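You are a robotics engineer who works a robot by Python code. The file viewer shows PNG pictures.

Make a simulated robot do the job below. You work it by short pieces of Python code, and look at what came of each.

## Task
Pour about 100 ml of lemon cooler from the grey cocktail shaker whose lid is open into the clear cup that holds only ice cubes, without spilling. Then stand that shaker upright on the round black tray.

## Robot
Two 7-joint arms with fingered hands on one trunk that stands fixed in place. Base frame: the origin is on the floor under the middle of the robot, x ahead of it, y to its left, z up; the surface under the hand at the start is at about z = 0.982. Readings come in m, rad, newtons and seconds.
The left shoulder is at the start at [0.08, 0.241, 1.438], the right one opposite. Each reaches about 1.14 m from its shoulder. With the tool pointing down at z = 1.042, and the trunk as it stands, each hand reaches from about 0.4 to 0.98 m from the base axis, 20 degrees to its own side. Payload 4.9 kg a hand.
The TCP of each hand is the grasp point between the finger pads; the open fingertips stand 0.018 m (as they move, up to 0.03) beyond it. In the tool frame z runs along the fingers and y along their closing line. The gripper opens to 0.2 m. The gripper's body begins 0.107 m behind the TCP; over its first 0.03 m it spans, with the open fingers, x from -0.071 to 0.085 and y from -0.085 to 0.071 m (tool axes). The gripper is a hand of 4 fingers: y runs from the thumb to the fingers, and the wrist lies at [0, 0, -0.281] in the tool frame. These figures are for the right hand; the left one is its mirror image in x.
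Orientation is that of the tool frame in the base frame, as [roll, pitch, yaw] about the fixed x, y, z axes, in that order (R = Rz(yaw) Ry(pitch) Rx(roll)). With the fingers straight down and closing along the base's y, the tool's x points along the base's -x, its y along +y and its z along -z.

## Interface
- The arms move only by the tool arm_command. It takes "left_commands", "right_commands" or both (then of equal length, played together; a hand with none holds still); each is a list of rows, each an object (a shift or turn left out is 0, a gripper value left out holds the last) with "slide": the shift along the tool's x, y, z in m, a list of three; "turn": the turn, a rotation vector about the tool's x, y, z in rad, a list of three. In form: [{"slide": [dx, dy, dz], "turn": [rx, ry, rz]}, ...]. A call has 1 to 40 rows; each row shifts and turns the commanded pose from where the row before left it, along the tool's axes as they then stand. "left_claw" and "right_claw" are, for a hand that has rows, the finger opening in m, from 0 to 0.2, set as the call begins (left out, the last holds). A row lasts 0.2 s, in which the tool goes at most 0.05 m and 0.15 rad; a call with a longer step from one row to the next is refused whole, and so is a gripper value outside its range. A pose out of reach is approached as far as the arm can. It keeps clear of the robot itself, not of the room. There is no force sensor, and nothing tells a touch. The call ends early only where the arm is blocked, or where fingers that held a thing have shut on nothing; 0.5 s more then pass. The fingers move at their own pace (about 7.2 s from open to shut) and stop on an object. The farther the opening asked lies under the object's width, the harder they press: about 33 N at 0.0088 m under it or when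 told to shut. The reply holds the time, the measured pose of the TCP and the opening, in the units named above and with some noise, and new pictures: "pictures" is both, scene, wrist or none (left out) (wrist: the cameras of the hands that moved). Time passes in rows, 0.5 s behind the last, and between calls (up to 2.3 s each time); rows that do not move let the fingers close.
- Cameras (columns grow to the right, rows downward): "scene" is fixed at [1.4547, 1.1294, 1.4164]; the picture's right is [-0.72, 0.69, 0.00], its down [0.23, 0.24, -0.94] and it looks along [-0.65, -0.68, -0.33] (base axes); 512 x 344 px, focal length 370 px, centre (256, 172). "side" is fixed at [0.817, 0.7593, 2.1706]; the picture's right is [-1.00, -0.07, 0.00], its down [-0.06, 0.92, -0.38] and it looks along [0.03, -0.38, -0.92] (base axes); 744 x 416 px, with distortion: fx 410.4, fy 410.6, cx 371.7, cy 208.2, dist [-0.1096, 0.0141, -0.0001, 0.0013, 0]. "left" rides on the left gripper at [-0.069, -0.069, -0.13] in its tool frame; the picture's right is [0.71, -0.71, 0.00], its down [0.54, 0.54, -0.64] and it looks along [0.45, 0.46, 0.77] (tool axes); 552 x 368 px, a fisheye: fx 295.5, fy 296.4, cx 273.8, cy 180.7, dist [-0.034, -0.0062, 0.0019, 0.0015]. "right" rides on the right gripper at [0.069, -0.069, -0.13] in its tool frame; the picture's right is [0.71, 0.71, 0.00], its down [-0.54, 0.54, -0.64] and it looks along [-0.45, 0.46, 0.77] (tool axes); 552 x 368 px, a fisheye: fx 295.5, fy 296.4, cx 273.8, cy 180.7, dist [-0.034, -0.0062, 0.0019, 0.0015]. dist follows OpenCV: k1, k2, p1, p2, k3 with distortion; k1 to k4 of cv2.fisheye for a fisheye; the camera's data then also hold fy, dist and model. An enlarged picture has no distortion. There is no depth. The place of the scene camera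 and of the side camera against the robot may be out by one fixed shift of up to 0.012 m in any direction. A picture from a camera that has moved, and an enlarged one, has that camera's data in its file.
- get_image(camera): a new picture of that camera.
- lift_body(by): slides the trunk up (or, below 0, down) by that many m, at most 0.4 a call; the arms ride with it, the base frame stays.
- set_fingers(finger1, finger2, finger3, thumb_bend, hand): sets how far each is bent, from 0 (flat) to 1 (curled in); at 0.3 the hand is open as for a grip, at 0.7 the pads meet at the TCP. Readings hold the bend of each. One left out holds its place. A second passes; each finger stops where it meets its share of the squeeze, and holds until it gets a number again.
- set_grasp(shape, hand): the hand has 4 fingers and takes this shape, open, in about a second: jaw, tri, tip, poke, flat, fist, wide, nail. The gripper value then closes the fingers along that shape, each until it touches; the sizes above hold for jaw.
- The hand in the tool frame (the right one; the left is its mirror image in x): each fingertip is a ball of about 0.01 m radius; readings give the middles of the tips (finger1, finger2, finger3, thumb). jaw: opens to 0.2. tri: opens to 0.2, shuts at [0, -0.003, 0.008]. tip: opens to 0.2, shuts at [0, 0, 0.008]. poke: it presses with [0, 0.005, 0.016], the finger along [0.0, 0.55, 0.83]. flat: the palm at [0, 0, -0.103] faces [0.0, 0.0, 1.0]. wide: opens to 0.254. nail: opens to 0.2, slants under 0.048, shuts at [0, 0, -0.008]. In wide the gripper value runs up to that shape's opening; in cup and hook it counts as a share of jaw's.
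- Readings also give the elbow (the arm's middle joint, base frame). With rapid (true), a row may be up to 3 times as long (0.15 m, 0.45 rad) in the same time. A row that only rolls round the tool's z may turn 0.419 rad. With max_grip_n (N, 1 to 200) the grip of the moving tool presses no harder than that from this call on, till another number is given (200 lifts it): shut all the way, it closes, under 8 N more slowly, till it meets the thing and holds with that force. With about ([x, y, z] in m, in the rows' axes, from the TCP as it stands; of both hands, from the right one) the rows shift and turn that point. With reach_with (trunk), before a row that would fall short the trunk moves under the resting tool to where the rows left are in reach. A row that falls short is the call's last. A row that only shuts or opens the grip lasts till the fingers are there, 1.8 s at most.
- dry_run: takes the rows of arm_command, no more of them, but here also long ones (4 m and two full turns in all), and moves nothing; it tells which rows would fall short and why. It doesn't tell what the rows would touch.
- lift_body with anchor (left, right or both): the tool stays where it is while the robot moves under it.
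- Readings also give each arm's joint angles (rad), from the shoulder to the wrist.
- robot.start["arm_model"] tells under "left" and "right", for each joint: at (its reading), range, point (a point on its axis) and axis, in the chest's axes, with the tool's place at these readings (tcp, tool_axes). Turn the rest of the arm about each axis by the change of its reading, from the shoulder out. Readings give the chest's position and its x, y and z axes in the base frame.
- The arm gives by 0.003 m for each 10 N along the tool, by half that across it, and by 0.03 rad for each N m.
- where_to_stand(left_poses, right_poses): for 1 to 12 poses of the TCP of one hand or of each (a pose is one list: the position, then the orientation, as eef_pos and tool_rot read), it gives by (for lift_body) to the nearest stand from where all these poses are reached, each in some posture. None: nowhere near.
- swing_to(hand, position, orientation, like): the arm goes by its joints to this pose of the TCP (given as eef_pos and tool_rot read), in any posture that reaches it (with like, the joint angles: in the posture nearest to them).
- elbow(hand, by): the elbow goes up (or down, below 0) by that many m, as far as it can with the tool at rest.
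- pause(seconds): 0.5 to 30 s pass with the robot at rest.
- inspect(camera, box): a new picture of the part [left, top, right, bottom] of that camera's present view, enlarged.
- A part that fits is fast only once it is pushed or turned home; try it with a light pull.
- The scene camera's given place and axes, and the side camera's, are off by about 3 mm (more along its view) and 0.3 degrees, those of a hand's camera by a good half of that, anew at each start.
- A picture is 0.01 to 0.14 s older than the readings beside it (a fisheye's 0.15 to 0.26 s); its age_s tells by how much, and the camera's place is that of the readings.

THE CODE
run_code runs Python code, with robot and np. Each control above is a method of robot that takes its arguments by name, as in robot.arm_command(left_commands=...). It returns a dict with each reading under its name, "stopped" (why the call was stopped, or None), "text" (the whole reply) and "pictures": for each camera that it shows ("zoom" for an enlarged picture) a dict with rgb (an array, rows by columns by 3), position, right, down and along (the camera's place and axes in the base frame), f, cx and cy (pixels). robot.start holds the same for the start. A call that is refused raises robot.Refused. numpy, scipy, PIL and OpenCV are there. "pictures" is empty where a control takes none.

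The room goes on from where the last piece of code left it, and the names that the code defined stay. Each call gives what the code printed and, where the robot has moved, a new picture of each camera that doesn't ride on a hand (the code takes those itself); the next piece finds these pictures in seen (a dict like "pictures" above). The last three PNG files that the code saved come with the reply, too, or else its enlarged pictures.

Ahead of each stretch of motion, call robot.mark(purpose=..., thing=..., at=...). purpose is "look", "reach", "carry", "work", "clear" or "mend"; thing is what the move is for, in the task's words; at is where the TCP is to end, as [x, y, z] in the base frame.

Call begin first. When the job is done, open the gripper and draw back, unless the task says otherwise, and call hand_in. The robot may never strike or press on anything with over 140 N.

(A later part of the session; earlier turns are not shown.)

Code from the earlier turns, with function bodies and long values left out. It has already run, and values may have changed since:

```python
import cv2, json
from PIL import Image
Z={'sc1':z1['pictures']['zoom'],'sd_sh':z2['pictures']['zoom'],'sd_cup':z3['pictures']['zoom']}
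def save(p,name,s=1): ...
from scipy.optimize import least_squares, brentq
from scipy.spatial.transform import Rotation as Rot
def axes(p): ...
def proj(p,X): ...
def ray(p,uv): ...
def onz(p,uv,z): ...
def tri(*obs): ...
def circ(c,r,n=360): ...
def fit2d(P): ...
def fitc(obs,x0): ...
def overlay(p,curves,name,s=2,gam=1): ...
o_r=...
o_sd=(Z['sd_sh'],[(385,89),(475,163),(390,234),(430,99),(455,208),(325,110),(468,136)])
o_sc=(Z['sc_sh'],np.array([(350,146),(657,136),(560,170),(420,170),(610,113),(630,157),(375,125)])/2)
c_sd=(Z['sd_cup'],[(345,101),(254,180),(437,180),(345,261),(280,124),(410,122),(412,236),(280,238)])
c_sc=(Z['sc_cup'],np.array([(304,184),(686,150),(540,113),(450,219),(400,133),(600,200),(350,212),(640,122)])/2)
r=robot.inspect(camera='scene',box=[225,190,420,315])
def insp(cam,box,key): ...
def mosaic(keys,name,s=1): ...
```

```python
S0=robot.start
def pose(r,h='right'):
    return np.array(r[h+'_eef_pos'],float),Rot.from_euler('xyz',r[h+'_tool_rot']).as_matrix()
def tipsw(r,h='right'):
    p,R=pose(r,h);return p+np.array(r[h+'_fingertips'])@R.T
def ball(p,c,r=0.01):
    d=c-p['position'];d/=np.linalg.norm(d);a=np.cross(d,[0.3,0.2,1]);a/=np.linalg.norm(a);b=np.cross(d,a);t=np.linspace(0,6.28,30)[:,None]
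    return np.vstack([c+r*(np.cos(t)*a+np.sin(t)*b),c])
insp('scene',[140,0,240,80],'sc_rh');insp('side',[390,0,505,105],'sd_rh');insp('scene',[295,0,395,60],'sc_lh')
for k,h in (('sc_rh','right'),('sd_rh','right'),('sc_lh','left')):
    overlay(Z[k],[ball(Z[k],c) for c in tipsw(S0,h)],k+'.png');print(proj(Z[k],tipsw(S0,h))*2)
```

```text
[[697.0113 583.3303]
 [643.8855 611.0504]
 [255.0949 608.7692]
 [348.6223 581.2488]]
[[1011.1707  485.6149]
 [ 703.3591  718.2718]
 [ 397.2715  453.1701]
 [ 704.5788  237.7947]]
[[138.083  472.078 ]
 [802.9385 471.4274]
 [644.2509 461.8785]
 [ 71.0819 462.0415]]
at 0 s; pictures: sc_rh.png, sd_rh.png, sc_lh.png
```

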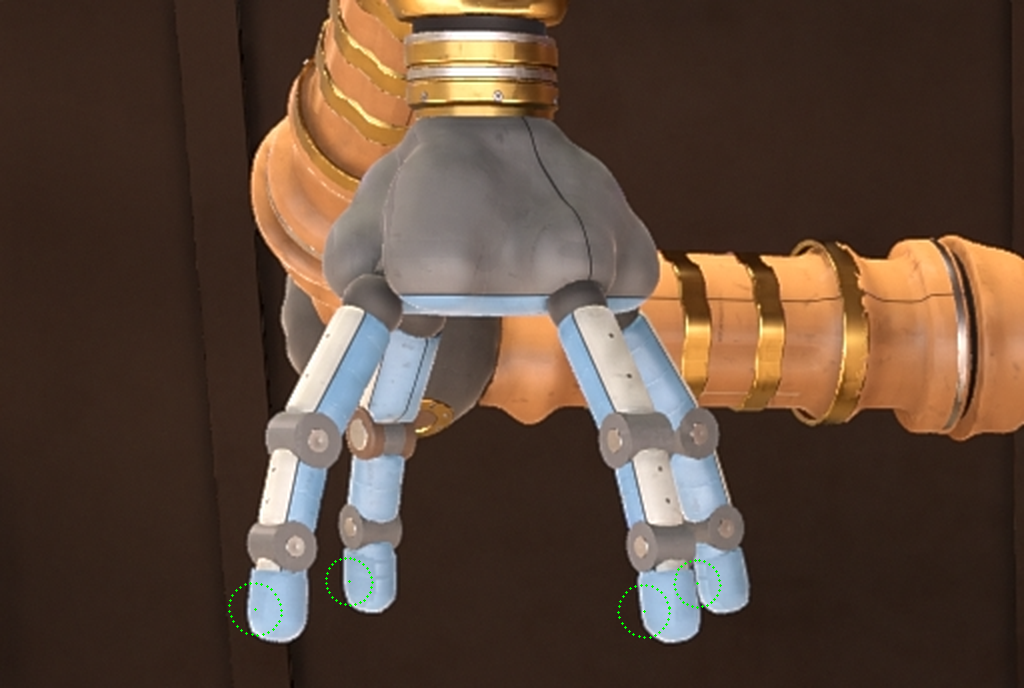

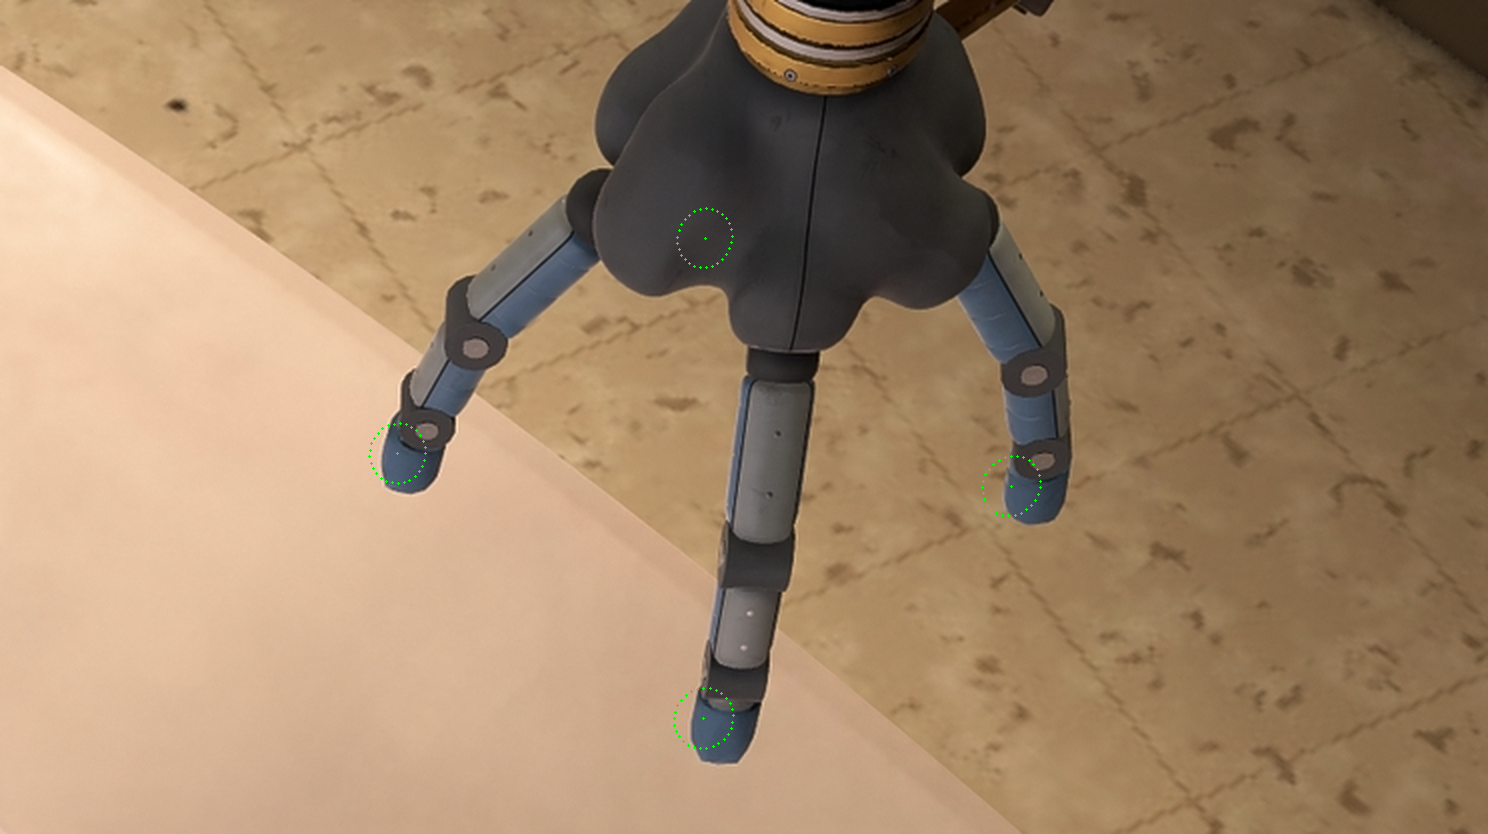

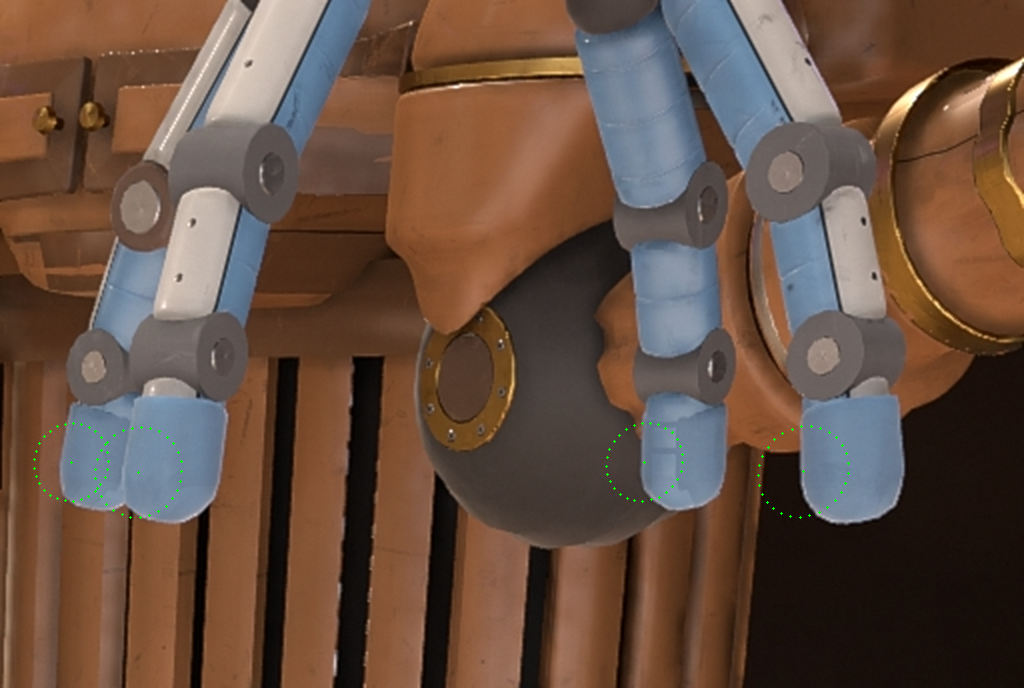

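```python
def camof(k): return {'sc':'scene','sd':'side'}.get(k[:2], 'right' if k[0]=='r' else 'left')
CORR={c:np.zeros(6) for c in ('scene','side','right','left')}
def cor(p,c):
    q=dict(p);A=Rot.from_rotvec(c[3:]).as_matrix()@axes(p)   # rotation in the camera's own axes
    q['position']=p['position']+c[:3]@axes(p);q['right'],q['down'],q['along']=A;return q
def C(k,CR=None): return cor(Z[k],(CR or CORR)[camof(k)])
known=[]
for k,h,uv in (('sc_rh','right',[(722,586),(670,613),(277,612),(370,585)]),('sd_rh','right',[(1035,492),(722,731),(410,462)]),('sc_lh','left',[(172,474),(852,474),(684,467),(101,467)])):
    for X,u in zip(tipsw(S0,h),uv): known.append((k,X,np.array(u)/2))
LM={'b1':[('l_b1',(286.5,293)),('sd_b1',(945-552,188)),('sc_b1',(1532-1296,155.5))],
 'e1':[('l_b1',(143.5,255)),('sd_b1',(841-552,246)),('sc_b1',(1534-1296,203.5))],
 'b2':[('r_b2',(254,262)),('sd_b2',(934-552,185)),('sc_b2',(1536-1296,163))],
 'e2':[('r_b2',(186.5,372.5)),('sd_b2',(826.5-552,252.5)),('sc_b2',(1516-1296,207))],
 'b3':[('r_cup',(278,118.5)),('sd_cup',(485,185.5))],
 's1':[('r_cup',(285.5,206)),('sd_cup',(416,231))],
 's2':[('sd_cup',(299,314)),('sc_cup',(240,287.5))],
 'pinL':[('r_sh',(229.5,542)),('sc_sh',(222.5,81.5))],
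 'pinR':[('r_sh',(315.5,535.5)),('sc_sh',(268.5,81))],
 'spot':[('sd_tray',(371,131)),('sc_tray',(161,126.5))],
 'spot2':[('sd_tray',(327.5,87)),('sc_tray',(96,129))],
 'spot3':[('sd_tray',(266,352)),('sc_tray',(293.5,260))],
}
cams=['scene','side','right','left'];names=list(LM)
X0=np.array([tri(*[(Z[k],u) for k,u in LM[n]])[0] for n in names])
def res(x):
    CR={c:x[6*i:6*i+6] for i,c in enumerate(cams)};sh=x[24:27];P=x[27:].reshape(-1,3);o=list(sh/0.007)
    for c,k in (('scene','sc1'),('side','sd_sh')):
        o+=list((CR[c][:3]-axes(Z[k])@sh)/np.array([.003,.003,.005]))+list(CR[c][3:]/0.004)
    for c in ('right','left'): o+=list(CR[c][:3]/np.array([.0015,.0015,.0025]))+list(CR[c][3:]/0.003)
    for k,X,u in known:
        p=C(k,CR);o+=list((proj(p,X)[0]-u)*np.linalg.norm(X-p['position'])/p['f']/0.0012)
    for n,X in zip(names,P):
        for k,u in LM[n]:
            p=C(k,CR);o+=list((proj(p,X)[0]-u)*np.linalg.norm(X-p['position'])/p['f']/0.0004)
    d=dict(zip(names,P))
    o+=[(d[a][2]-d[b][2])/0.0003 for a,b in (('b1','b2'),('b2','b3'),('e1','e2'),('s1','s2'),('pinL','pinR'),('spot','spot2'),('spot','spot3'))]
    return np.array(o)
s=least_squares(res,np.r_[np.zeros(27),X0.ravel()],x_scale=0.001)
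CORR={c:s.x[6*i:6*i+6] for i,c in enumerate(cams)};print(CORR,s.x[24:27],np.sqrt(np.mean(s.fun**2)),np.abs(s.fun).max())
LP=dict(zip(names,s.x[27:].reshape(-1,3)))
for n in names: print(n,LP[n])
print('rim',fitc([(C('r_sh'),o_r[1]),(C('sd_sh'),o_sd[1]),(C('sc_sh'),o_sc[1])],[0.69,0.04,1.12,0.044]))
c_r=np.array([(302,830),(748,865),(540,996),(510,691),(370,716),(680,749),(680,966),(380,946)])/2
print('cup rim',fitc([(C('sd_cup'),c_sd[1]),(C('sc_cup'),c_sc[1]),(C('r_cup'),c_r)],[0.95,0.11,1.08,0.04]))
print('sh base',fitc([(C('sd_sh'),[(360,354),(320,341),(400,342),(298,315),(420,320)]),(C('sc_sh'),np.array([(520,633),(440,624),(600,621)])/2),(C('r_sh'),np.array([(480,173),(380,199),(580,202),(320,245),(630,248)])/2)],[0.7,0.045,0.985,0.036]))
t_sd=np.array([(740,54),(326,500),(1138,480),(470,178),(1000,158),(400,745),(1050,750)])/2
t_sc=np.array([(440,99),(52,295),(960,370),(200,137),(800,178)])/2
print('tray rim',fitc([(C('sd_tray'),t_sd),(C('sc_tray'),t_sc)],[0.9,0.7,1.02,0.17]))
```

```text
{'scene': array([-0.0052, -0.0013,  0.0037, -0.0008,  0.0037,  0.0006]), 'side': array([-0.0029, -0.0057,  0.0051,  0.0004,  0.0025, -0.0009]), 'right': array([ 0.0009, -0.0001,  0.0023,  0.0001, -0.    , -0.001 ]), 'left': array([ 0.0007,  0.0002, -0.0003,  0.0003, -0.0018, -0.0005])} [ 0.0023 -0.0056 -0.0004] 0.4315252816807562 1.4071144212286373
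b1 [0.4665 0.6369 1.001 ]
e1 [0.5032 0.6581 0.9996]
b2 [0.6713 0.3323 1.001 ]
e2 [0.706  0.3573 0.9996]
b3 [0.9046 0.056  1.001 ]
s1 [0.9348 0.084  1.0025]
s2 [0.9857 0.1317 1.0025]
pinL [0.7409 0.075  1.1252]
pinR [0.7214 0.0914 1.1252]
spot [0.8949 0.6336 1.0041]
spot2 [0.9381 0.5976 1.0041]
spot3 [0.9676 0.8196 1.0042]
rim (array([0.6997, 0.045 , 1.1208, 0.0439]), np.float64(0.5166170482599666))
cup rim (array([0.9603, 0.1081, 1.0864, 0.0407]), np.float64(0.4452984685177795))
sh base (array([0.6991, 0.0446, 0.9805, 0.0356]), np.float64(0.4083976909847614))
tray rim (array([0.8899, 0.7192, 1.0241, 0.174 ]), np.float64(1.2260611766925376))
at 0 s; pictures: none, as the robot has not moved
```

```python
SH=np.array([0.6996,0.0449]);CUP=np.array([0.9603,0.1080])
def sil(p,uv,c):
    # silhouette point of an upright body of revolution -> (r,z)
    o=[]
    for d in ray(p,uv):
        t=((c-p['position'][:2])@d[:2])/(d[:2]@d[:2]);X=p['position']+t*d;o.append((np.linalg.norm(X[:2]-c),X[2]))
    return np.array(o)
print('shaker L',sil(C('sc_sh'),np.array([(350,150),(353,186),(357,198),(371,325),(375,345),(386,470),(398,585)])/2,SH).T)
print('shaker R',sil(C('sc_sh'),np.array([(657,140),(657,178),(654,192),(653,315),(652,340),(651,460),(649,578)])/2,SH).T)
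print('cup L',sil(C('sc_cup'),np.array([(308,205),(322,252),(330,272),(355,390),(386,528)])/2,CUP).T)
print('cup R',sil(C('sc_cup'),np.array([(684,172),(683,220),(679,240),(678,370),(677,498)])/2,CUP).T)
p=C('r_sh')
for nm,uv in (('outer',[(292,586),(350,643),(410,672),(470,680),(540,667),(610,627),(670,565),(703,490)]),('inner',[(325,548),(380,592),(460,612),(540,596),(610,550),(660,478)])):
    for z in np.arange(0.98,1.08,0.01):
        rr=np.linalg.norm(onz(p,np.array(uv)/2,z)[:,:2]-SH,axis=1);print(nm,round(z,3),rr)
print('inner rim',fit2d(onz(p,np.array([(550,451),(849,710),(226,760),(540,1024),(700,488),(296,574),(799,558),(779,890),(300,941)])/2,1.1208)),fit2d(onz(p,o_r[1],1.1208)))
print('lid tab',tri((C('r_lid'),(285,500)),(C('sc1'),(334,32))))
print('bracket',tri((C('sc_sh'),(265,116.5)),(C('sd_sh'),(335,250))))
print('edge white',onz(C('sd_sh'),[(0,97),(150,250),(305,416)],0.9995),onz(C('sd_sh'),[(0,97),(150,250),(305,416)],0.982))
pr,Rr=pose(S0)
for nm,a,b in (('mid',(318,440),(476,348)),('dist',(295,547),(427,431)),('base',(372,303),(600,205))):
    X,e=tri((C('sc_rh'),np.array(a)/2),(C('sd_rh'),np.array(b)/2));print(nm,(X-pr)@Rr,e)
im=Z['r_sh']['rgb'].astype(float);save(np.clip(im*3,0,255).astype(np.uint8),'a.png',2)
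im=Z['sd_sh']['rgb'].astype(float);save(np.clip(im*3,0,255).astype(np.uint8),'b.png',2)
save(insp('side',[410,150,620,340],'sd_lh'),'c.png',2)
```

```text
shaker L [[0.0443 0.044  0.0431 0.0413 0.0405 0.0395 0.0381]
 [1.1193 1.1086 1.105  1.0666 1.0605 1.0219 0.9858]]
shaker R [[0.0445 0.0441 0.043  0.0413 0.0407 0.039  0.0369]
 [1.1192 1.1078 1.1036 1.0663 1.0586 1.0214 0.9842]]
cup L [[0.0401 0.0383 0.0371 0.0348 0.0317]
 [1.0813 1.0702 1.0655 1.0376 1.0043]]
cup R [[0.04   0.0388 0.0375 0.0347 0.0318]
 [1.0813 1.0701 1.0655 1.0349 1.0042]]
outer 0.98 [0.0474 0.0514 0.0541 0.0554 0.0553 0.0535 0.0512 0.0477]
outer 0.99 [0.0443 0.0474 0.0496 0.0506 0.0505 0.049  0.0472 0.0446]
outer 1.0 [0.0414 0.0435 0.0452 0.0459 0.0457 0.0444 0.0434 0.0418]
outer 1.01 [0.0389 0.0398 0.0407 0.0411 0.0409 0.04   0.0397 0.0392]
outer 1.02 [0.0366 0.0362 0.0364 0.0364 0.0361 0.0356 0.0363 0.037 ]
outer 1.03 [0.0347 0.0329 0.0322 0.0317 0.0313 0.0313 0.0331 0.0351]
outer 1.04 [0.0333 0.03   0.0282 0.027  0.0265 0.0272 0.0302 0.0337]
outer 1.05 [0.0324 0.0274 0.0243 0.0224 0.0217 0.0232 0.0278 0.0328]
outer 1.06 [0.0321 0.0255 0.0209 0.0179 0.017  0.0197 0.026  0.0325]
outer 1.07 [0.0324 0.0243 0.0181 0.0137 0.0123 0.0167 0.0249 0.0327]
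outer 1.08 [0.0332 0.0239 0.0162 0.0099 0.0077 0.0147 0.0246 0.0335]
inner 0.98 [0.038  0.0402 0.0417 0.0417 0.0409 0.0395]
inner 0.99 [0.0351 0.0364 0.0372 0.0372 0.037  0.0365]
inner 1.0 [0.0326 0.0327 0.0328 0.0328 0.0331 0.0338]
inner 1.01 [0.0303 0.0292 0.0284 0.0283 0.0294 0.0315]
inner 1.02 [0.0286 0.026  0.0241 0.0239 0.0259 0.0295]
inner 1.03 [0.0273 0.0231 0.0198 0.0195 0.0227 0.0281]
inner 1.04 [0.0267 0.0209 0.0156 0.0152 0.02   0.0272]
inner 1.05 [0.0267 0.0193 0.0118 0.011  0.018  0.027 ]
inner 1.06 [0.0274 0.0187 0.0086 0.0073 0.0169 0.0275]
inner 1.07 [0.0287 0.0191 0.007  0.0052 0.017  0.0285]
inner 1.08 [0.0305 0.0204 0.0081 0.0064 0.0182 0.0301]
inner rim [0.6999 0.0451 0.0424 0.0005] [0.6998 0.0451 0.0436 0.0005]
lid tab (array([0.7615, 0.1198, 1.2254]), [np.float64(0.00010535755186737054), np.float64(0.00010535755186727104)])
bracket (array([0.7243, 0.0903, 1.105 ]), [np.float64(0.00020500846018221456), np.float64(0.00020500846018214026)])
edge white [[ 0.9112 -0.0659  0.9995]
 [ 0.819   0.0312  0.9995]
 [ 0.7289  0.1309  0.9995]] [[ 0.9126 -0.0782  0.982 ]
 [ 0.819   0.0204  0.982 ]
 [ 0.7275  0.1216  0.982 ]]
mid [-0.0926  0.0107 -0.0574] [np.float64(0.00016112024545872862), np.float64(0.00016112024545849454)]
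dist [-0.1061  0.0098 -0.0177] [np.float64(0.00020606547441590734), np.float64(0.0002060654744159073)]
base [-0.0575 -0.0005 -0.1082] [np.float64(0.0005763505109497311), np.float64(0.0005763505109497645)]
at 0 s; pictures: a.png, b.png, c.png
```

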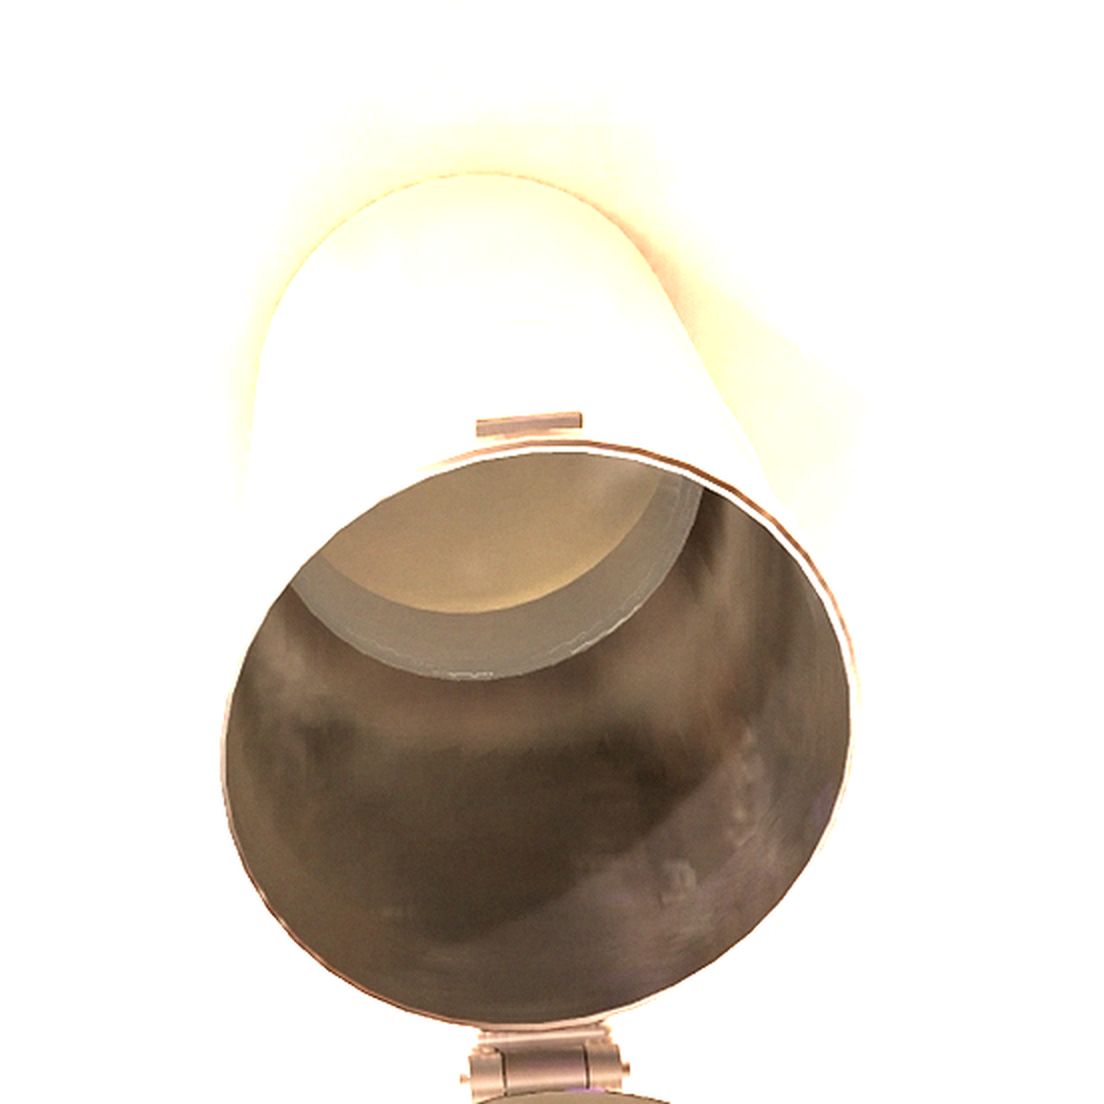

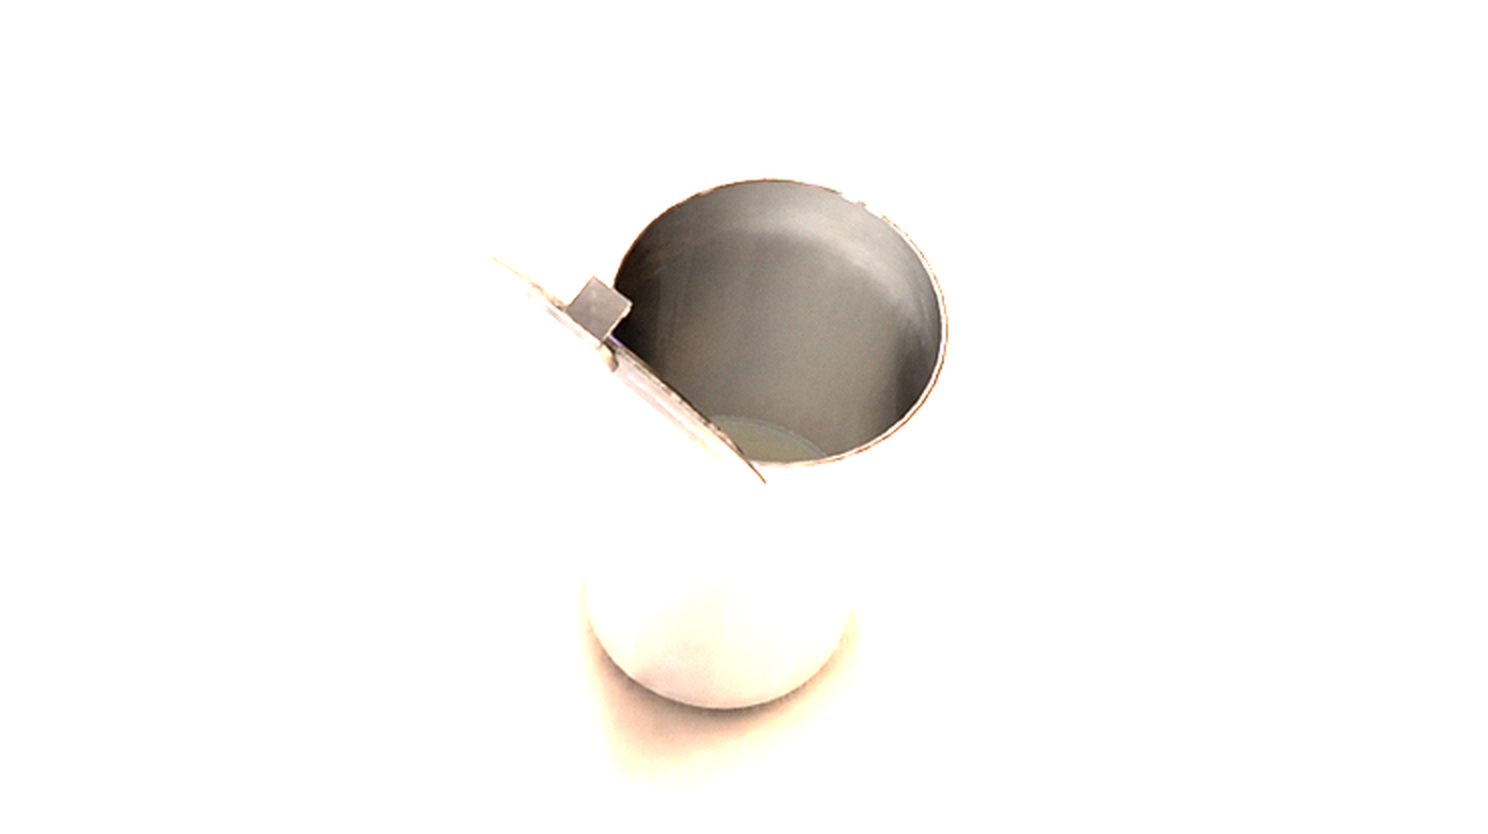

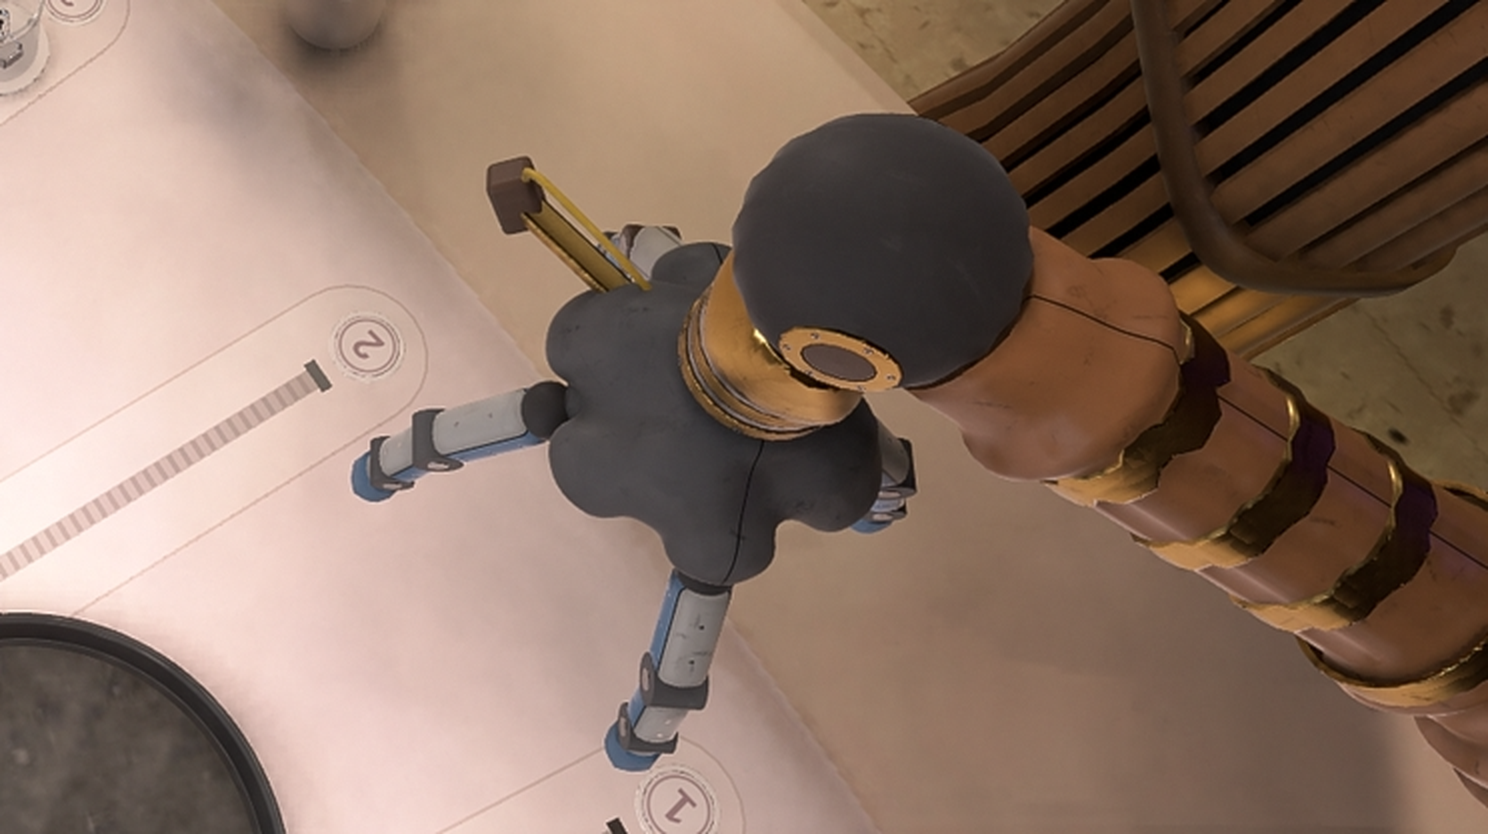

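```python
D=np.radians
# liquid level from two cameras
l_r=np.array([(292,586),(350,643),(410,672),(470,681),(540,668),(610,628),(670,565),(703,490)])/2
l_sd=np.array([(712,415),(740,417),(770,424),(800,438),(825,455)])/2
for z in (1.014,1.016,1.018,1.02,1.022): print(z,np.linalg.norm(onz(C('r_sh'),l_r,z)[:,:2]-SH,axis=1),np.linalg.norm(onz(C('sd_sh'),l_sd,z)[:,:2]-SH,axis=1))
ZB=0.982;H=1.1210-ZB
def rin(h): return 0.0358+(0.0425-0.0358)*h/H
def vol_tilt(th,hb=0.003,head=0):
    h=np.linspace(hb,H,600);r=rin(h);x0=rin(H)-(H-h)/np.tan(th)-head/np.sin(th);q=np.clip(x0/r,-1,1)
    return np.trapezoid(r*r*(np.arccos(q)-q*np.sqrt(1-q*q)),h)*1e6
def vol_up(z,hb=0.003):
    h=np.linspace(hb,z-ZB,200);return np.trapezoid(np.pi*rin(h)**2,h)*1e6
print([round(vol_up(z)) for z in (1.016,1.018,1.02)])
print([(t,round(vol_tilt(D(t)))) for t in range(66,88)])
def Rz(a): return Rot.from_rotvec([0,0,a]).as_matrix()
def Rgrasp(psi,phi):
    z=np.array([np.cos(phi)*np.cos(psi),np.cos(phi)*np.sin(psi),-np.sin(phi)]);u=np.array([0,0,1.])-z*z[2];u/=np.linalg.norm(u);s=np.cross(z,u)
    return np.c_[(-u+s)/2**.5,(-u-s)/2**.5,z]
# shaker frame: origin base centre, axes = world axes at the start
HA=D(50.3);hd=np.array([np.cos(HA),np.sin(HA),0]);hw=np.cross([0,0,1],hd);up=np.array([0,0,1.])
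lu=np.sin(D(25.4))*hd+np.cos(D(25.4))*up;ln=np.cross(hw,lu);hp=0.0495*hd+(1.1252-ZB)*up
t=np.linspace(0,2*np.pi,90)[:,None]
LID=np.vstack([hp+0.050*lu+0.0445*(np.cos(t)*lu+np.sin(t)*hw)+k*ln for k in (-0.004,0.003)]+[hp+a*lu+b*hw for a in (0.1,0.111) for b in (-.012,.012)])
BRK=np.array([a*hd+b*hw+(z-ZB)*up for a in (0.044,0.051) for b in np.linspace(-.011,.011,5) for z in (1.105,1.112,1.12,1.127)])
def rout(h): return 0.0372+(0.0439-0.0372)*h/H
BODY=np.vstack([circ([0,0,h],rout(h),90) for h in np.linspace(0,H,50)])
def finger(rad):
    P=np.array([(0.057,-0.108),(0.0926,-0.0574),(0.106,-0.0177),(0.11,0.008)])
    def rot(a): return P[0]+(P-P[0])@np.array([[np.cos(a),np.sin(a)],[-np.sin(a),np.cos(a)]])
    Q=rot(brentq(lambda a:rot(a)[3,0]-rad,-.3,1.));return np.vstack([np.linspace(Q[i],Q[i+1],10) for i in range(3)])
def hand(rads):  # left: finger1 -x, finger2 +y, finger3 +x, thumb -y
    return np.vstack([np.c_[np.outer(finger(r)[:,0],d),finger(r)[:,1]] for r,d in zip(rads,[(-1,0),(0,1),(1,0),(0,-1)])])
from scipy.spatial.distance import cdist
RIMZ=1.0864
CUPP=np.vstack([circ([*CUP,z],r,120) for z,r in ((RIMZ,0.0415),(1.075,0.0395),(1.06,0.037))])
def shaker_pose(lipaz,alpha,th,lip):
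    # lipaz: azimuth of the lip in the shaker frame; alpha: world azimuth of the pour
    R=Rz(alpha)@Rot.from_rotvec([0,th,0]).as_matrix()@Rz(-lipaz)
    L=np.array([0.0435*np.cos(lipaz),0.0435*np.sin(lipaz),H]);return lip-R@L,R
for psi in (8,12,16,20):
    Rg=Rgrasp(D(psi),D(8));pg=np.r_[SH-0.004*np.array([np.cos(D(psi)),np.sin(D(psi))]),1.054]
    F=pg+hand([.075,.067,.067,.075])@Rg.T-np.r_[SH,ZB]
    print('psi',psi,'bracket clr',cdist(F,BRK).min()-0.0105,'lid',cdist(F,LID).min()-0.0105)
    for pp in (-20,-30,-40):
        o=[]
        for th in (70,82):
            ps,Rs=shaker_pose(D(psi+pp),0,D(th),np.r_[CUP-[0.012,0],RIMZ+0.022])
            o+=[cdist(ps+LID@Rs.T,CUPP).min(),cdist(ps+BODY@Rs.T,CUPP).min(),cdist(ps+F@Rs.T,CUPP).min()-.0105]
            st=np.c_[np.full(30,CUP[0]-.012),np.full(30,CUP[1]),np.linspace(RIMZ+.022,1.04,30)]
            o+=[cdist(ps+F@Rs.T,st).min()-.0105]
        print('   p',pp,np.array(o))
```

```text
1.014 [0.0379 0.0383 0.039  0.0394 0.0391 0.0384 0.0383 0.0383] [0.0402 0.0398 0.0395 0.039  0.039 ]
1.016 [0.0375 0.0376 0.0381 0.0385 0.0382 0.0375 0.0376 0.0378] [0.039  0.0385 0.0382 0.0378 0.0379]
1.018 [0.037  0.0369 0.0373 0.0375 0.0372 0.0366 0.0369 0.0374] [0.0377 0.0372 0.0368 0.0365 0.0368]
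1.02 [0.0366 0.0362 0.0364 0.0366 0.0363 0.0357 0.0363 0.037 ] [0.0365 0.0359 0.0355 0.0353 0.0357]
1.022 [0.0362 0.0356 0.0356 0.0356 0.0353 0.0349 0.0356 0.0366] [0.0352 0.0346 0.0342 0.0341 0.0347]
[131, 140, 149]
[(66, 206), (67, 193), (68, 180), (69, 166), (70, 154), (71, 141), (72, 129), (73, 117), (74, 105), (75, 94), (76, 83), (77, 72), (78, 62), (79, 53), (80, 44), (81, 35), (82, 27), (83, 20), (84, 13), (85, 8), (86, 3), (87, 0)]
psi 8 bracket clr 0.003331041363693509 lid 0.018801960655358392
   p -20 [0.0125 0.0119 0.013  0.0356 0.0054 0.0188 0.0163 0.0356]
   p -30 [0.0227 0.0119 0.0045 0.0279 0.0164 0.0188 0.008  0.0284]
   p -40 [0.0332 0.0119 0.0001 0.0196 0.0276 0.0188 0.0025 0.0207]
psi 12 bracket clr 0.006896223481487112 lid 0.020310683979949166
   p -20 [0.009  0.0119 0.013  0.0356 0.0014 0.0188 0.0163 0.0356]
   p -30 [0.0184 0.0119 0.0045 0.0279 0.0121 0.0188 0.008  0.0284]
   p -40 [0.0292 0.0119 0.0001 0.0196 0.023  0.0188 0.0025 0.0207]
psi 16 bracket clr 0.01051660203150316 lid 0.022189504527707106
   p -20 [0.0061 0.0119 0.013  0.0356 0.0008 0.0188 0.0163 0.0356]
   p -30 [0.0143 0.0119 0.0045 0.0279 0.0075 0.0188 0.008  0.0284]
   p -40 [0.0249 0.0119 0.0001 0.0196 0.0186 0.0188 0.0025 0.0207]
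psi 20 bracket clr 0.013517232671616196 lid 0.024199127973847163
   p -20 [0.0038 0.0119 0.013  0.0356 0.0025 0.0188 0.0163 0.0356]
   p -30 [0.0106 0.0119 0.0045 0.0279 0.0031 0.0188 0.008  0.0284]
   p -40 [0.0205 0.0119 0.0001 0.0196 0.0143 0.0188 0.0025 0.0207]
at 0 s; pictures: none, as the robot has not moved
```

```python
from scipy.spatial.transform import Slerp
def rows_of(start,poses):
    p,R=start;o=[]
    for q,Q in poses:
        o.append({'slide':[float(v) for v in R.T@(q-p)],'turn':[float(v) for v in Rot.from_matrix(R.T@Q).as_rotvec()]});p,R=q,Q
    return o
def mx(rows): return max(np.linalg.norm(r['slide']) for r in rows),max(np.linalg.norm(r['turn']) for r in rows)
def slerp(A,B,s): return A@Rot.from_rotvec(s*Rot.from_matrix(A.T@B).as_rotvec()).as_matrix()
def bez(P,s):
    P=[np.array(p,float) for p in P]
    while len(P)>1: P=[(1-s)*a+s*b for a,b in zip(P,P[1:])]
    return P[0]
def sm(s): s=np.clip(s,0,1);return s*s*(3-2*s)
PSI=D(12);Rg=Rgrasp(PSI,D(9));fw=np.array([np.cos(PSI),np.sin(PSI),0])
pg=np.r_[SH,1.055]-0.004*fw
ppre=pg-0.085*fw+[0,0,0.017]
# hand in shaker frame
HP,HR=pg-np.r_[SH,ZB],Rg
def tool_of(ps,Rs): return ps+Rs@HP,Rs@HR
ALPHA=D(-32);LIPAZ=PSI+D(-25);ad=np.array([np.cos(ALPHA),np.sin(ALPHA),0])
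lip=np.r_[CUP,RIMZ+0.027]-0.012*ad
TRAY=np.array([0.8899,0.7192])
seq=[(ppre,Rg),(pg,Rg),(pg+[0.03,0,0.06],Rg),tool_of(*shaker_pose(LIPAZ,ALPHA,D(50),lip-0.03*ad+[0,0,0.03])),tool_of(*shaker_pose(LIPAZ,ALPHA,D(70),lip)),tool_of(*shaker_pose(LIPAZ,ALPHA,D(88),lip)),tool_of(*shaker_pose(LIPAZ,ALPHA,D(50),lip-0.03*ad+[0,0,0.04])),tool_of(np.r_[TRAY,1.08],Rz(D(10))),tool_of(np.r_[TRAY,1.004],Rz(D(10)))]
for p,R in seq: print(p,'wrist',p-0.281*R[:,2],np.linalg.norm(p-0.281*R[:,2]-[0.08,0.241,1.438]))
print(robot.dry_run(left_commands=rows_of(pose(S0,'left'),seq))['text'])
# right hand: out of the left arm's way, its camera towards the cup
pr,Rr=pose(S0);az=D(72)
Rr1=Rz(az)@Rot.from_rotvec([0,-D(18),0]).as_matrix()@Rz(-D(45))@Rr
pr1=np.array([0.78,-0.38,1.41])-Rr1@np.array([0.069,-0.069,-0.13]);print(pr1,pr1+np.array(S0['right_fingertips'])@Rr1.T)
print(robot.dry_run(right_commands=rows_of((pr,Rr),[(pr1,Rr1)]))['text'])
pl,Rl=pose(S0,'left');N=24
LP1=[(bez([pl,[0.62,0.30,1.24],ppre-0.075*fw+[0,0.0,0.05],ppre],sm((i+1)/N)),slerp(Rl,Rg,sm((i+1)/(N-2)))) for i in range(N)]
RP1=[(bez([pr,pr1],sm((i+1)/13)),slerp(Rr,Rr1,sm((i+1)/13))) for i in range(N)]
SW=np.vstack([BODY,LID])+np.r_[SH,ZB]
for i,((p,R),(q,Q)) in enumerate(zip(LP1,RP1)):
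    g=max(0.152,0.2-0.0278*0.2*i);F=p+hand([g/2+.01]*4)@R.T;cam=p+R@[-.069,-.069,-.13];G=q+hand([.11]*4)@Q.T
    print(i,p,'low',round(F[:,2].min()-.011,3),'shaker',round(cdist(F,SW).min()-.011,3),'right',round(cdist(np.vstack([F,cam]),G).min(),3),'wrist',p-.281*R[:,2])
rl,rr=rows_of((pl,Rl),LP1),rows_of((pr,Rr),RP1);print(mx(rl),mx(rr))
print(robot.dry_run(left_commands=rl,right_commands=rr)['text'])
```

```text
[0.6125 0.0264 1.072 ] wrist [ 0.3411 -0.0313  1.116 ] 0.49600390751653844
[0.6957 0.0441 1.055 ] wrist [ 0.4242 -0.0136  1.099 ] 0.5461414838722217
[0.7257 0.0441 1.115 ] wrist [ 0.4542 -0.0136  1.159 ] 0.5317313279935462
[0.8552 0.1717 1.1371] wrist [0.6845 0.14   1.358 ] 0.6180760916625053
[0.883  0.1543 1.1351] wrist [0.7829 0.0786 1.3865] 0.7232403858717769
[0.8919 0.1488 1.1582] wrist [0.8596 0.0307 1.4111] 0.8078793671363858
[0.8552 0.1717 1.1471] wrist [0.6845 0.14   1.368 ] 0.6168617845659069
[0.8862 0.7177 1.153 ] wrist [0.6289 0.6137 1.197 ] 0.7058886312295206
[0.8862 0.7177 1.077 ] wrist [0.6289 0.6137 1.121 ] 0.7353183873862313
left hand would fall short: row 1, 8, 9 (row 1: joint 4 at its end (1 is at the shoulder); short by 0.272 m and 0.733 rad; another posture of the arm reaches the last pose; with reach_with the robot looks for a place from which the rows are in reach)
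left fingertips at the last pose, as now bent (base frame): [[0.875, 0.795, 1.154], [0.853, 0.786, 1.0], [0.911, 0.642, 1.0], [0.933, 0.651, 1.154]]
[ 0.821  -0.2538  1.3162] [[ 0.7252 -0.2975  1.2848]
 [ 0.7711 -0.1575  1.332 ]
 [ 0.9183 -0.2054  1.3327]
 [ 0.8722 -0.3459  1.2853]]
every row is in reach
right fingertips at the last pose, as now bent (base frame): [[0.725, -0.298, 1.286], [0.77, -0.158, 1.334], [0.917, -0.206, 1.334], [0.872, -0.346, 1.286]]
0 [0.6081 0.5383 1.4121] low 1.392 shaker 0.367 right 0.376 wrist [0.6063 0.5391 1.693 ]
1 [0.6085 0.5277 1.4045] low 1.381 shaker 0.357 right 0.378 wrist [0.5998 0.5304 1.6853]
2 [0.609  0.5106 1.3925] low 1.364 shaker 0.338 right 0.377 wrist [0.5894 0.5162 1.6728]
3 [0.6092 0.4876 1.3768] low 1.342 shaker 0.314 right 0.376 wrist [0.575  0.4966 1.6556]
4 [0.6088 0.4593 1.3581] low 1.317 shaker 0.285 right 0.373 wrist [0.557  0.4719 1.634 ]
5 [0.6077 0.4264 1.337 ] low 1.29 shaker 0.252 right 0.37 wrist [0.5356 0.4422 1.6081]
6 [0.6057 0.3898 1.3142] low 1.26 shaker 0.216 right 0.365 wrist [0.5115 0.408  1.5783]
7 [0.6029 0.3504 1.2905] low 1.231 shaker 0.179 right 0.36 wrist [0.4854 0.3698 1.545 ]
8 [0.5993 0.3093 1.2663] low 1.201 shaker 0.143 right 0.355 wrist [0.4582 0.3285 1.5085]
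9 [0.5953 0.2676 1.2422] low 1.173 shaker 0.112 right 0.347 wrist [0.431  0.285  1.4696]
10 [0.5911 0.2267 1.2189] low 1.146 shaker 0.091 right 0.336 wrist [0.4051 0.2405 1.429 ]
11 [0.5872 0.1876 1.1966] low 1.12 shaker 0.084 right 0.322 wrist [0.3814 0.1962 1.3877]
12 [0.5841 0.1516 1.1758] low 1.097 shaker 0.079 right 0.306 wrist [0.3609 0.1534 1.3465]
13 [0.5821 0.1194 1.1567] low 1.077 shaker 0.065 right 0.291 wrist [0.3444 0.1134 1.3065]
14 [0.5814 0.092  1.1395] low 1.06 shaker 0.055 right 0.281 wrist [0.3322 0.0772 1.2686]
15 [0.5823 0.0696 1.1244] low 1.045 shaker 0.051 right 0.274 wrist [0.3245 0.0459 1.2337]
16 [0.5847 0.0524 1.1114] low 1.033 shaker 0.049 right 0.271 wrist [0.3209 0.0199 1.2025]
17 [0.5885 0.0401 1.1004] low 1.023 shaker 0.049 right 0.269 wrist [ 0.3208 -0.0005  1.1757]
18 [0.5933 0.0321 1.0914] low 1.015 shaker 0.047 right 0.268 wrist [ 0.3235 -0.0154  1.1535]
19 [0.5987 0.0278 1.0842] low 1.01 shaker 0.044 right 0.268 wrist [ 0.3277 -0.0252  1.1365]
20 [0.6039 0.026  1.0788] low 1.005 shaker 0.041 right 0.268 wrist [ 0.3325 -0.0304  1.1249]
21 [0.6084 0.0258 1.075 ] low 1.001 shaker 0.037 right 0.268 wrist [ 0.3369 -0.0319  1.119 ]
22 [0.6114 0.0262 1.0728] low 0.999 shaker 0.035 right 0.269 wrist [ 0.34   -0.0315  1.1167]
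23 [0.6125 0.0264 1.072 ] low 0.998 shaker 0.034 right 0.269 wrist [ 0.3411 -0.0313  1.116 ]
(np.float64(0.04825958051263139), np.float64(0.1141388361647114)) (np.float64(0.029783292219461726), np.float64(0.06503324005482755))
left hand would fall short: row 11, 12, 13, 14, 15, 16, 17, 18, 19, 20, 21 (row 11: joint 4 at its end (1 is at the shoulder); short by 0.006 m and 0.017 rad; another posture of the arm reaches the last pose; with reach_with the robot looks for a place from which the rows are in reach)
left fingertips at the last pose, as now bent (base frame): [[0.615, 0.105, 1.148], [0.591, 0.1, 0.994], [0.623, -0.052, 0.994], [0.647, -0.047, 1.148]]
right fingertips at the last pose, as now bent (base frame): [[0.725, -0.298, 1.286], [0.77, -0.158, 1.334], [0.917, -0.206, 1.334], [0.872, -0.346, 1.286]]
at 0 s; pictures: scene, side
```

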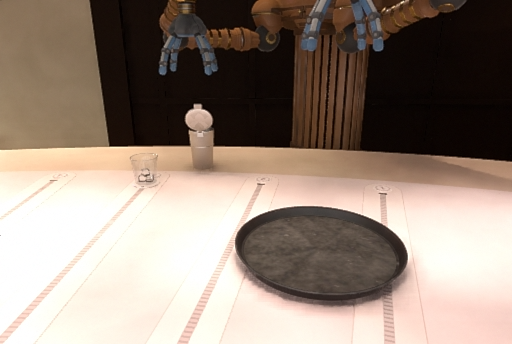

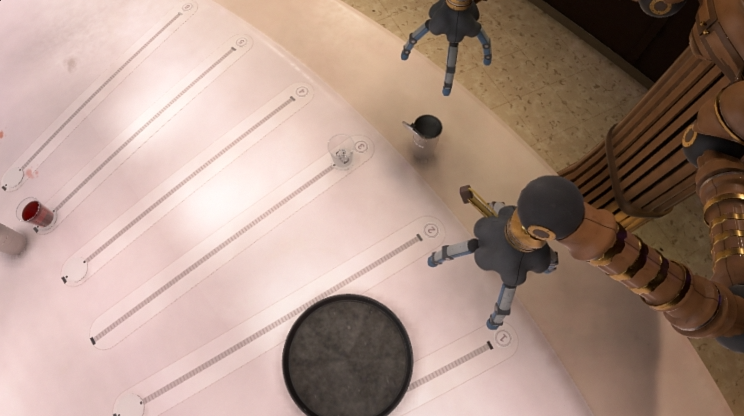

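```python
AM=S0['arm_model']['left'];CH=np.array(S0['chest position']);CA=np.array(S0['chest axes']).T
Q0=np.array(AM['at']);RNG=np.array(AM['range']);JP=np.array(AM['point']);JA=np.array(AM['axis']);JA/=np.linalg.norm(JA,axis=1)[:,None]
def fk(q,dz=0):
    R=np.eye(3);t=np.zeros(3);P=[];A=[]
    for i in range(7):
        P.append(R@JP[i]+t);A.append(R@JA[i]);Ri=cv2.Rodrigues(JA[i]*(q[i]-Q0[i]))[0];t=t+R@(JP[i]-Ri@JP[i]);R=R@Ri
    ch=CH+[0,0,dz]
    return ch+CA@(R@np.array(AM['tcp'])+t),CA@R@np.array(AM['tool_axes']).T,ch+np.array(P)@CA.T,np.array(A)@CA.T
print(fk(Q0)[:2],fk(Q0)[2][3])
def ik(q,p,R,k=0.0,dz=0,it=25):
    q=q.copy()
    for n in range(it):
        x,X,P,A=fk(q,dz);e=np.r_[p-x,0.3*Rot.from_matrix(R@X.T).as_rotvec()]
        J=np.vstack([np.cross(A,x-P).T,0.3*A.T]);Jp=J.T@np.linalg.inv(J@J.T+1e-5*np.eye(6))
        u=(q-RNG.mean(1))/(np.ptp(RNG,axis=1)/2);dq=Jp@e+((np.eye(7)-Jp@J)@(-k*u**3) if n<3 else 0)
        q=q+dq*min(1,0.3/np.abs(dq).max())
        if n>3 and np.linalg.norm(e)<1e-5: break
    return q
def dense(start,seq,n=10):
    o=[];p,R=start
    for q,Q in seq:
        o+=[(p+(q-p)*(i+1)/n,slerp(R,Q,(i+1)/n)) for i in range(n)];p,R=q,Q
    return o
def track(q,poses,k=0.05,every=1,dz=0):
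    for i,(p,R) in enumerate(poses):
        q=ik(q,p,R,k,dz)
        if (i+1)%every==0: print(i,np.round(q,2),'elbow',np.round(fk(q,dz)[2][3],2),'lim',np.where((q<RNG[:,0]+.03)|(q>RNG[:,1]-.03))[0]+1)
    return q
for k in (0,0.1):
    q=track(Q0,LP1,k,2);q=track(q,dense(seq[0],seq[1:]),k,5);print()
```

```text
(array([0.6012, 0.5386, 1.418 ]), array([[-1.    , -0.0011,  0.0034],
       [-0.0011,  1.    ,  0.0009],
       [-0.0034,  0.0009, -1.    ]])) [0.226  0.6482 1.5573]
1 [ 1.31  1.79 -1.23  1.65 -1.32  1.85 -1.14] elbow [0.23 0.65 1.55] lim []
3 [ 1.34  1.74 -1.22  1.81 -1.35  1.74 -0.98] elbow [0.22 0.66 1.53] lim []
5 [ 1.37  1.67 -1.24  2.02 -1.45  1.59 -0.73] elbow [0.21 0.67 1.5 ] lim []
7 [ 1.36  1.6  -1.31  2.27 -1.68  1.43 -0.4 ] elbow [0.21 0.67 1.46] lim []
9 [ 1.27  1.53 -1.46  2.49 -2.07  1.39  0.04] elbow [0.25 0.66 1.42] lim []
11 [ 1.07  1.41 -1.69  2.61 -2.57  1.57  0.43] elbow [0.33 0.61 1.36] lim [4]
13 [ 0.82  1.28 -1.92  2.57 -3.02  1.81  0.67] elbow [0.4  0.52 1.29] lim [4 5]
15 [ 0.63  1.16 -2.04  2.44 -3.33  1.97  0.81] elbow [0.43 0.45 1.24] lim [5]
17 [ 0.5   1.09 -2.09  2.29 -3.51  2.05  0.91] elbow [0.44 0.4  1.21] lim [5 6]
19 [ 0.44  1.05 -2.11  2.18 -3.61  2.08  0.97] elbow [0.44 0.37 1.2 ] lim [5 6]
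21 [ 0.43  1.04 -2.11  2.12 -3.63  2.07  1.  ] elbow [0.43 0.36 1.19] lim [5 6]
23 [ 0.43  1.04 -2.11  2.11 -3.63  2.05  1.01] elbow [0.43 0.37 1.19] lim [5 6]
4 [ 0.46  1.06 -2.09  2.04 -3.6   1.95  1.03] elbow [0.44 0.38 1.2 ] lim [5]
9 [ 0.48  1.08 -2.07  1.97 -3.57  1.85  1.05] elbow [0.44 0.39 1.21] lim [5]
14 [ 0.48  1.11 -2.02  1.99 -3.53  1.84  1.02] elbow [0.45 0.39 1.22] lim [5]
19 [ 0.48  1.15 -1.97  2.01 -3.49  1.83  0.98] elbow [0.45 0.39 1.24] lim [5]
24 [ 0.65  1.34 -1.82  2.02 -2.93  1.5   0.63] elbow [0.45 0.47 1.33] lim [5]
29 [ 0.66  1.54 -1.72  1.74 -2.29  1.28  0.08] elbow [0.46 0.48 1.42] lim []
34 [ 0.54  1.57 -1.71  1.56 -2.12  1.36 -0.07] elbow [0.48 0.44 1.43] lim []
39 [ 0.41  1.59 -1.72  1.35 -1.99  1.45 -0.24] elbow [0.51 0.38 1.44] lim []
44 [ 0.3   1.61 -1.72  1.16 -1.89  1.56 -0.39] elbow [0.52 0.33 1.45] lim []
49 [ 0.17  1.61 -1.74  0.92 -1.83  1.67 -0.56] elbow [0.53 0.28 1.45] lim []
54 [ 0.45  1.62 -1.71  1.41 -1.98  1.46 -0.21] elbow [0.5  0.4  1.45] lim []
59 [ 0.66  1.56 -1.72  1.74 -2.27  1.27  0.08] elbow [0.46 0.48 1.43] lim []
64 [ 1.14  1.4  -1.76  1.83 -2.82  0.96  0.32] elbow [0.3  0.62 1.36] lim []
69 [ 1.33  1.09 -1.53  1.42 -3.36  0.49  0.57] elbow [0.22 0.62 1.23] lim [5]
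74 [ 1.31  1.02 -1.51  1.36 -3.45  0.44  0.58] elbow [0.22 0.6  1.2 ] lim [5]
79 [ 1.29  0.94 -1.47  1.3  -3.55  0.39  0.61] elbow [0.22 0.58 1.18] lim [5]

1 [ 1.33  1.82 -1.26  1.65 -1.29  1.82 -1.15] elbow [0.22 0.65 1.56] lim []
3 [ 1.36  1.78 -1.26  1.81 -1.32  1.69 -0.99] elbow [0.21 0.66 1.55] lim []
5 [ 1.39  1.72 -1.27  2.02 -1.42  1.53 -0.74] elbow [0.2  0.67 1.52] lim []
7 [ 1.38  1.65 -1.33  2.27 -1.66  1.38 -0.39] elbow [0.21 0.67 1.48] lim []
9 [ 1.28  1.57 -1.47  2.49 -2.06  1.36  0.06] elbow [0.25 0.66 1.44] lim []
11 [ 1.06  1.46 -1.7   2.61 -2.56  1.55  0.47] elbow [0.33 0.61 1.38] lim [4]
13 [ 0.79  1.37 -1.95  2.57 -2.98  1.8   0.78] elbow [0.41 0.52 1.33] lim [4 5]
15 [ 0.52  1.34 -2.11  2.44 -3.18  2.    1.05] elbow [0.47 0.43 1.32] lim [5 6]
17 [ 0.31  1.37 -2.21  2.29 -3.18  2.13  1.3 ] elbow [0.5  0.34 1.32] lim [5 6]
19 [ 0.16  1.42 -2.3   2.18 -3.08  2.18  1.53] elbow [0.52 0.28 1.34] lim [5 6]
21 [ 0.07  1.48 -2.37  2.12 -2.96  2.16  1.7 ] elbow [0.52 0.24 1.37] lim [5 6]
23 [ 0.    1.54 -2.43  2.11 -2.85  2.13  1.82] elbow [0.53 0.21 1.4 ] lim [5 6]
4 [-0.06  1.64 -2.53  2.04 -2.76  1.98  1.92] elbow [0.53 0.19 1.43] lim [6]
9 [-0.04  1.65 -2.56  1.97 -2.79  1.88  1.91] elbow [0.53 0.2  1.44] lim [3]
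14 [ 0.01  1.69 -2.51  1.99 -2.8   1.86  1.85] elbow [0.53 0.22 1.46] lim []
19 [ 0.06  1.73 -2.45  2.01 -2.81  1.84  1.78] elbow [0.53 0.24 1.48] lim []
24 [ 0.42  1.84 -2.22  2.02 -2.7   1.3   1.19] elbow [0.49 0.39 1.53] lim []
29 [ 0.59  1.78 -1.95  1.74 -2.15  1.06  0.26] elbow [0.47 0.46 1.52] lim []
34 [ 0.52  1.67 -1.82  1.56 -2.03  1.26 -0.02] elbow [0.49 0.43 1.47] lim []
39 [ 0.4   1.64 -1.79  1.35 -1.92  1.4  -0.22] elbow [0.51 0.38 1.46] lim []
44 [ 0.3   1.65 -1.78  1.16 -1.83  1.52 -0.38] elbow [0.52 0.33 1.46] lim []
49 [ 0.16  1.64 -1.81  0.92 -1.77  1.64 -0.56] elbow [0.53 0.27 1.46] lim []
54 [ 0.44  1.66 -1.76  1.41 -1.93  1.41 -0.2 ] elbow [0.5  0.39 1.47] lim []
59 [ 0.65  1.59 -1.75  1.74 -2.25  1.25  0.11] elbow [0.46 0.48 1.44] lim []
64 [ 1.15  1.37 -1.73  1.83 -2.82  0.97  0.27] elbow [0.3  0.62 1.34] lim []
69 [ 1.29  0.91 -1.29  1.42 -3.19  0.46  0.14] elbow [0.22 0.58 1.17] lim [5]
74 [ 1.14  0.67 -0.89  1.36 -3.    0.4  -0.41] elbow [0.23 0.5  1.1 ] lim [5]
79 [ 0.95  0.56 -0.56  1.3  -2.82  0.36 -0.82] elbow [0.25 0.44 1.08] lim []
at 0 s; pictures: none, as the robot has not moved
```

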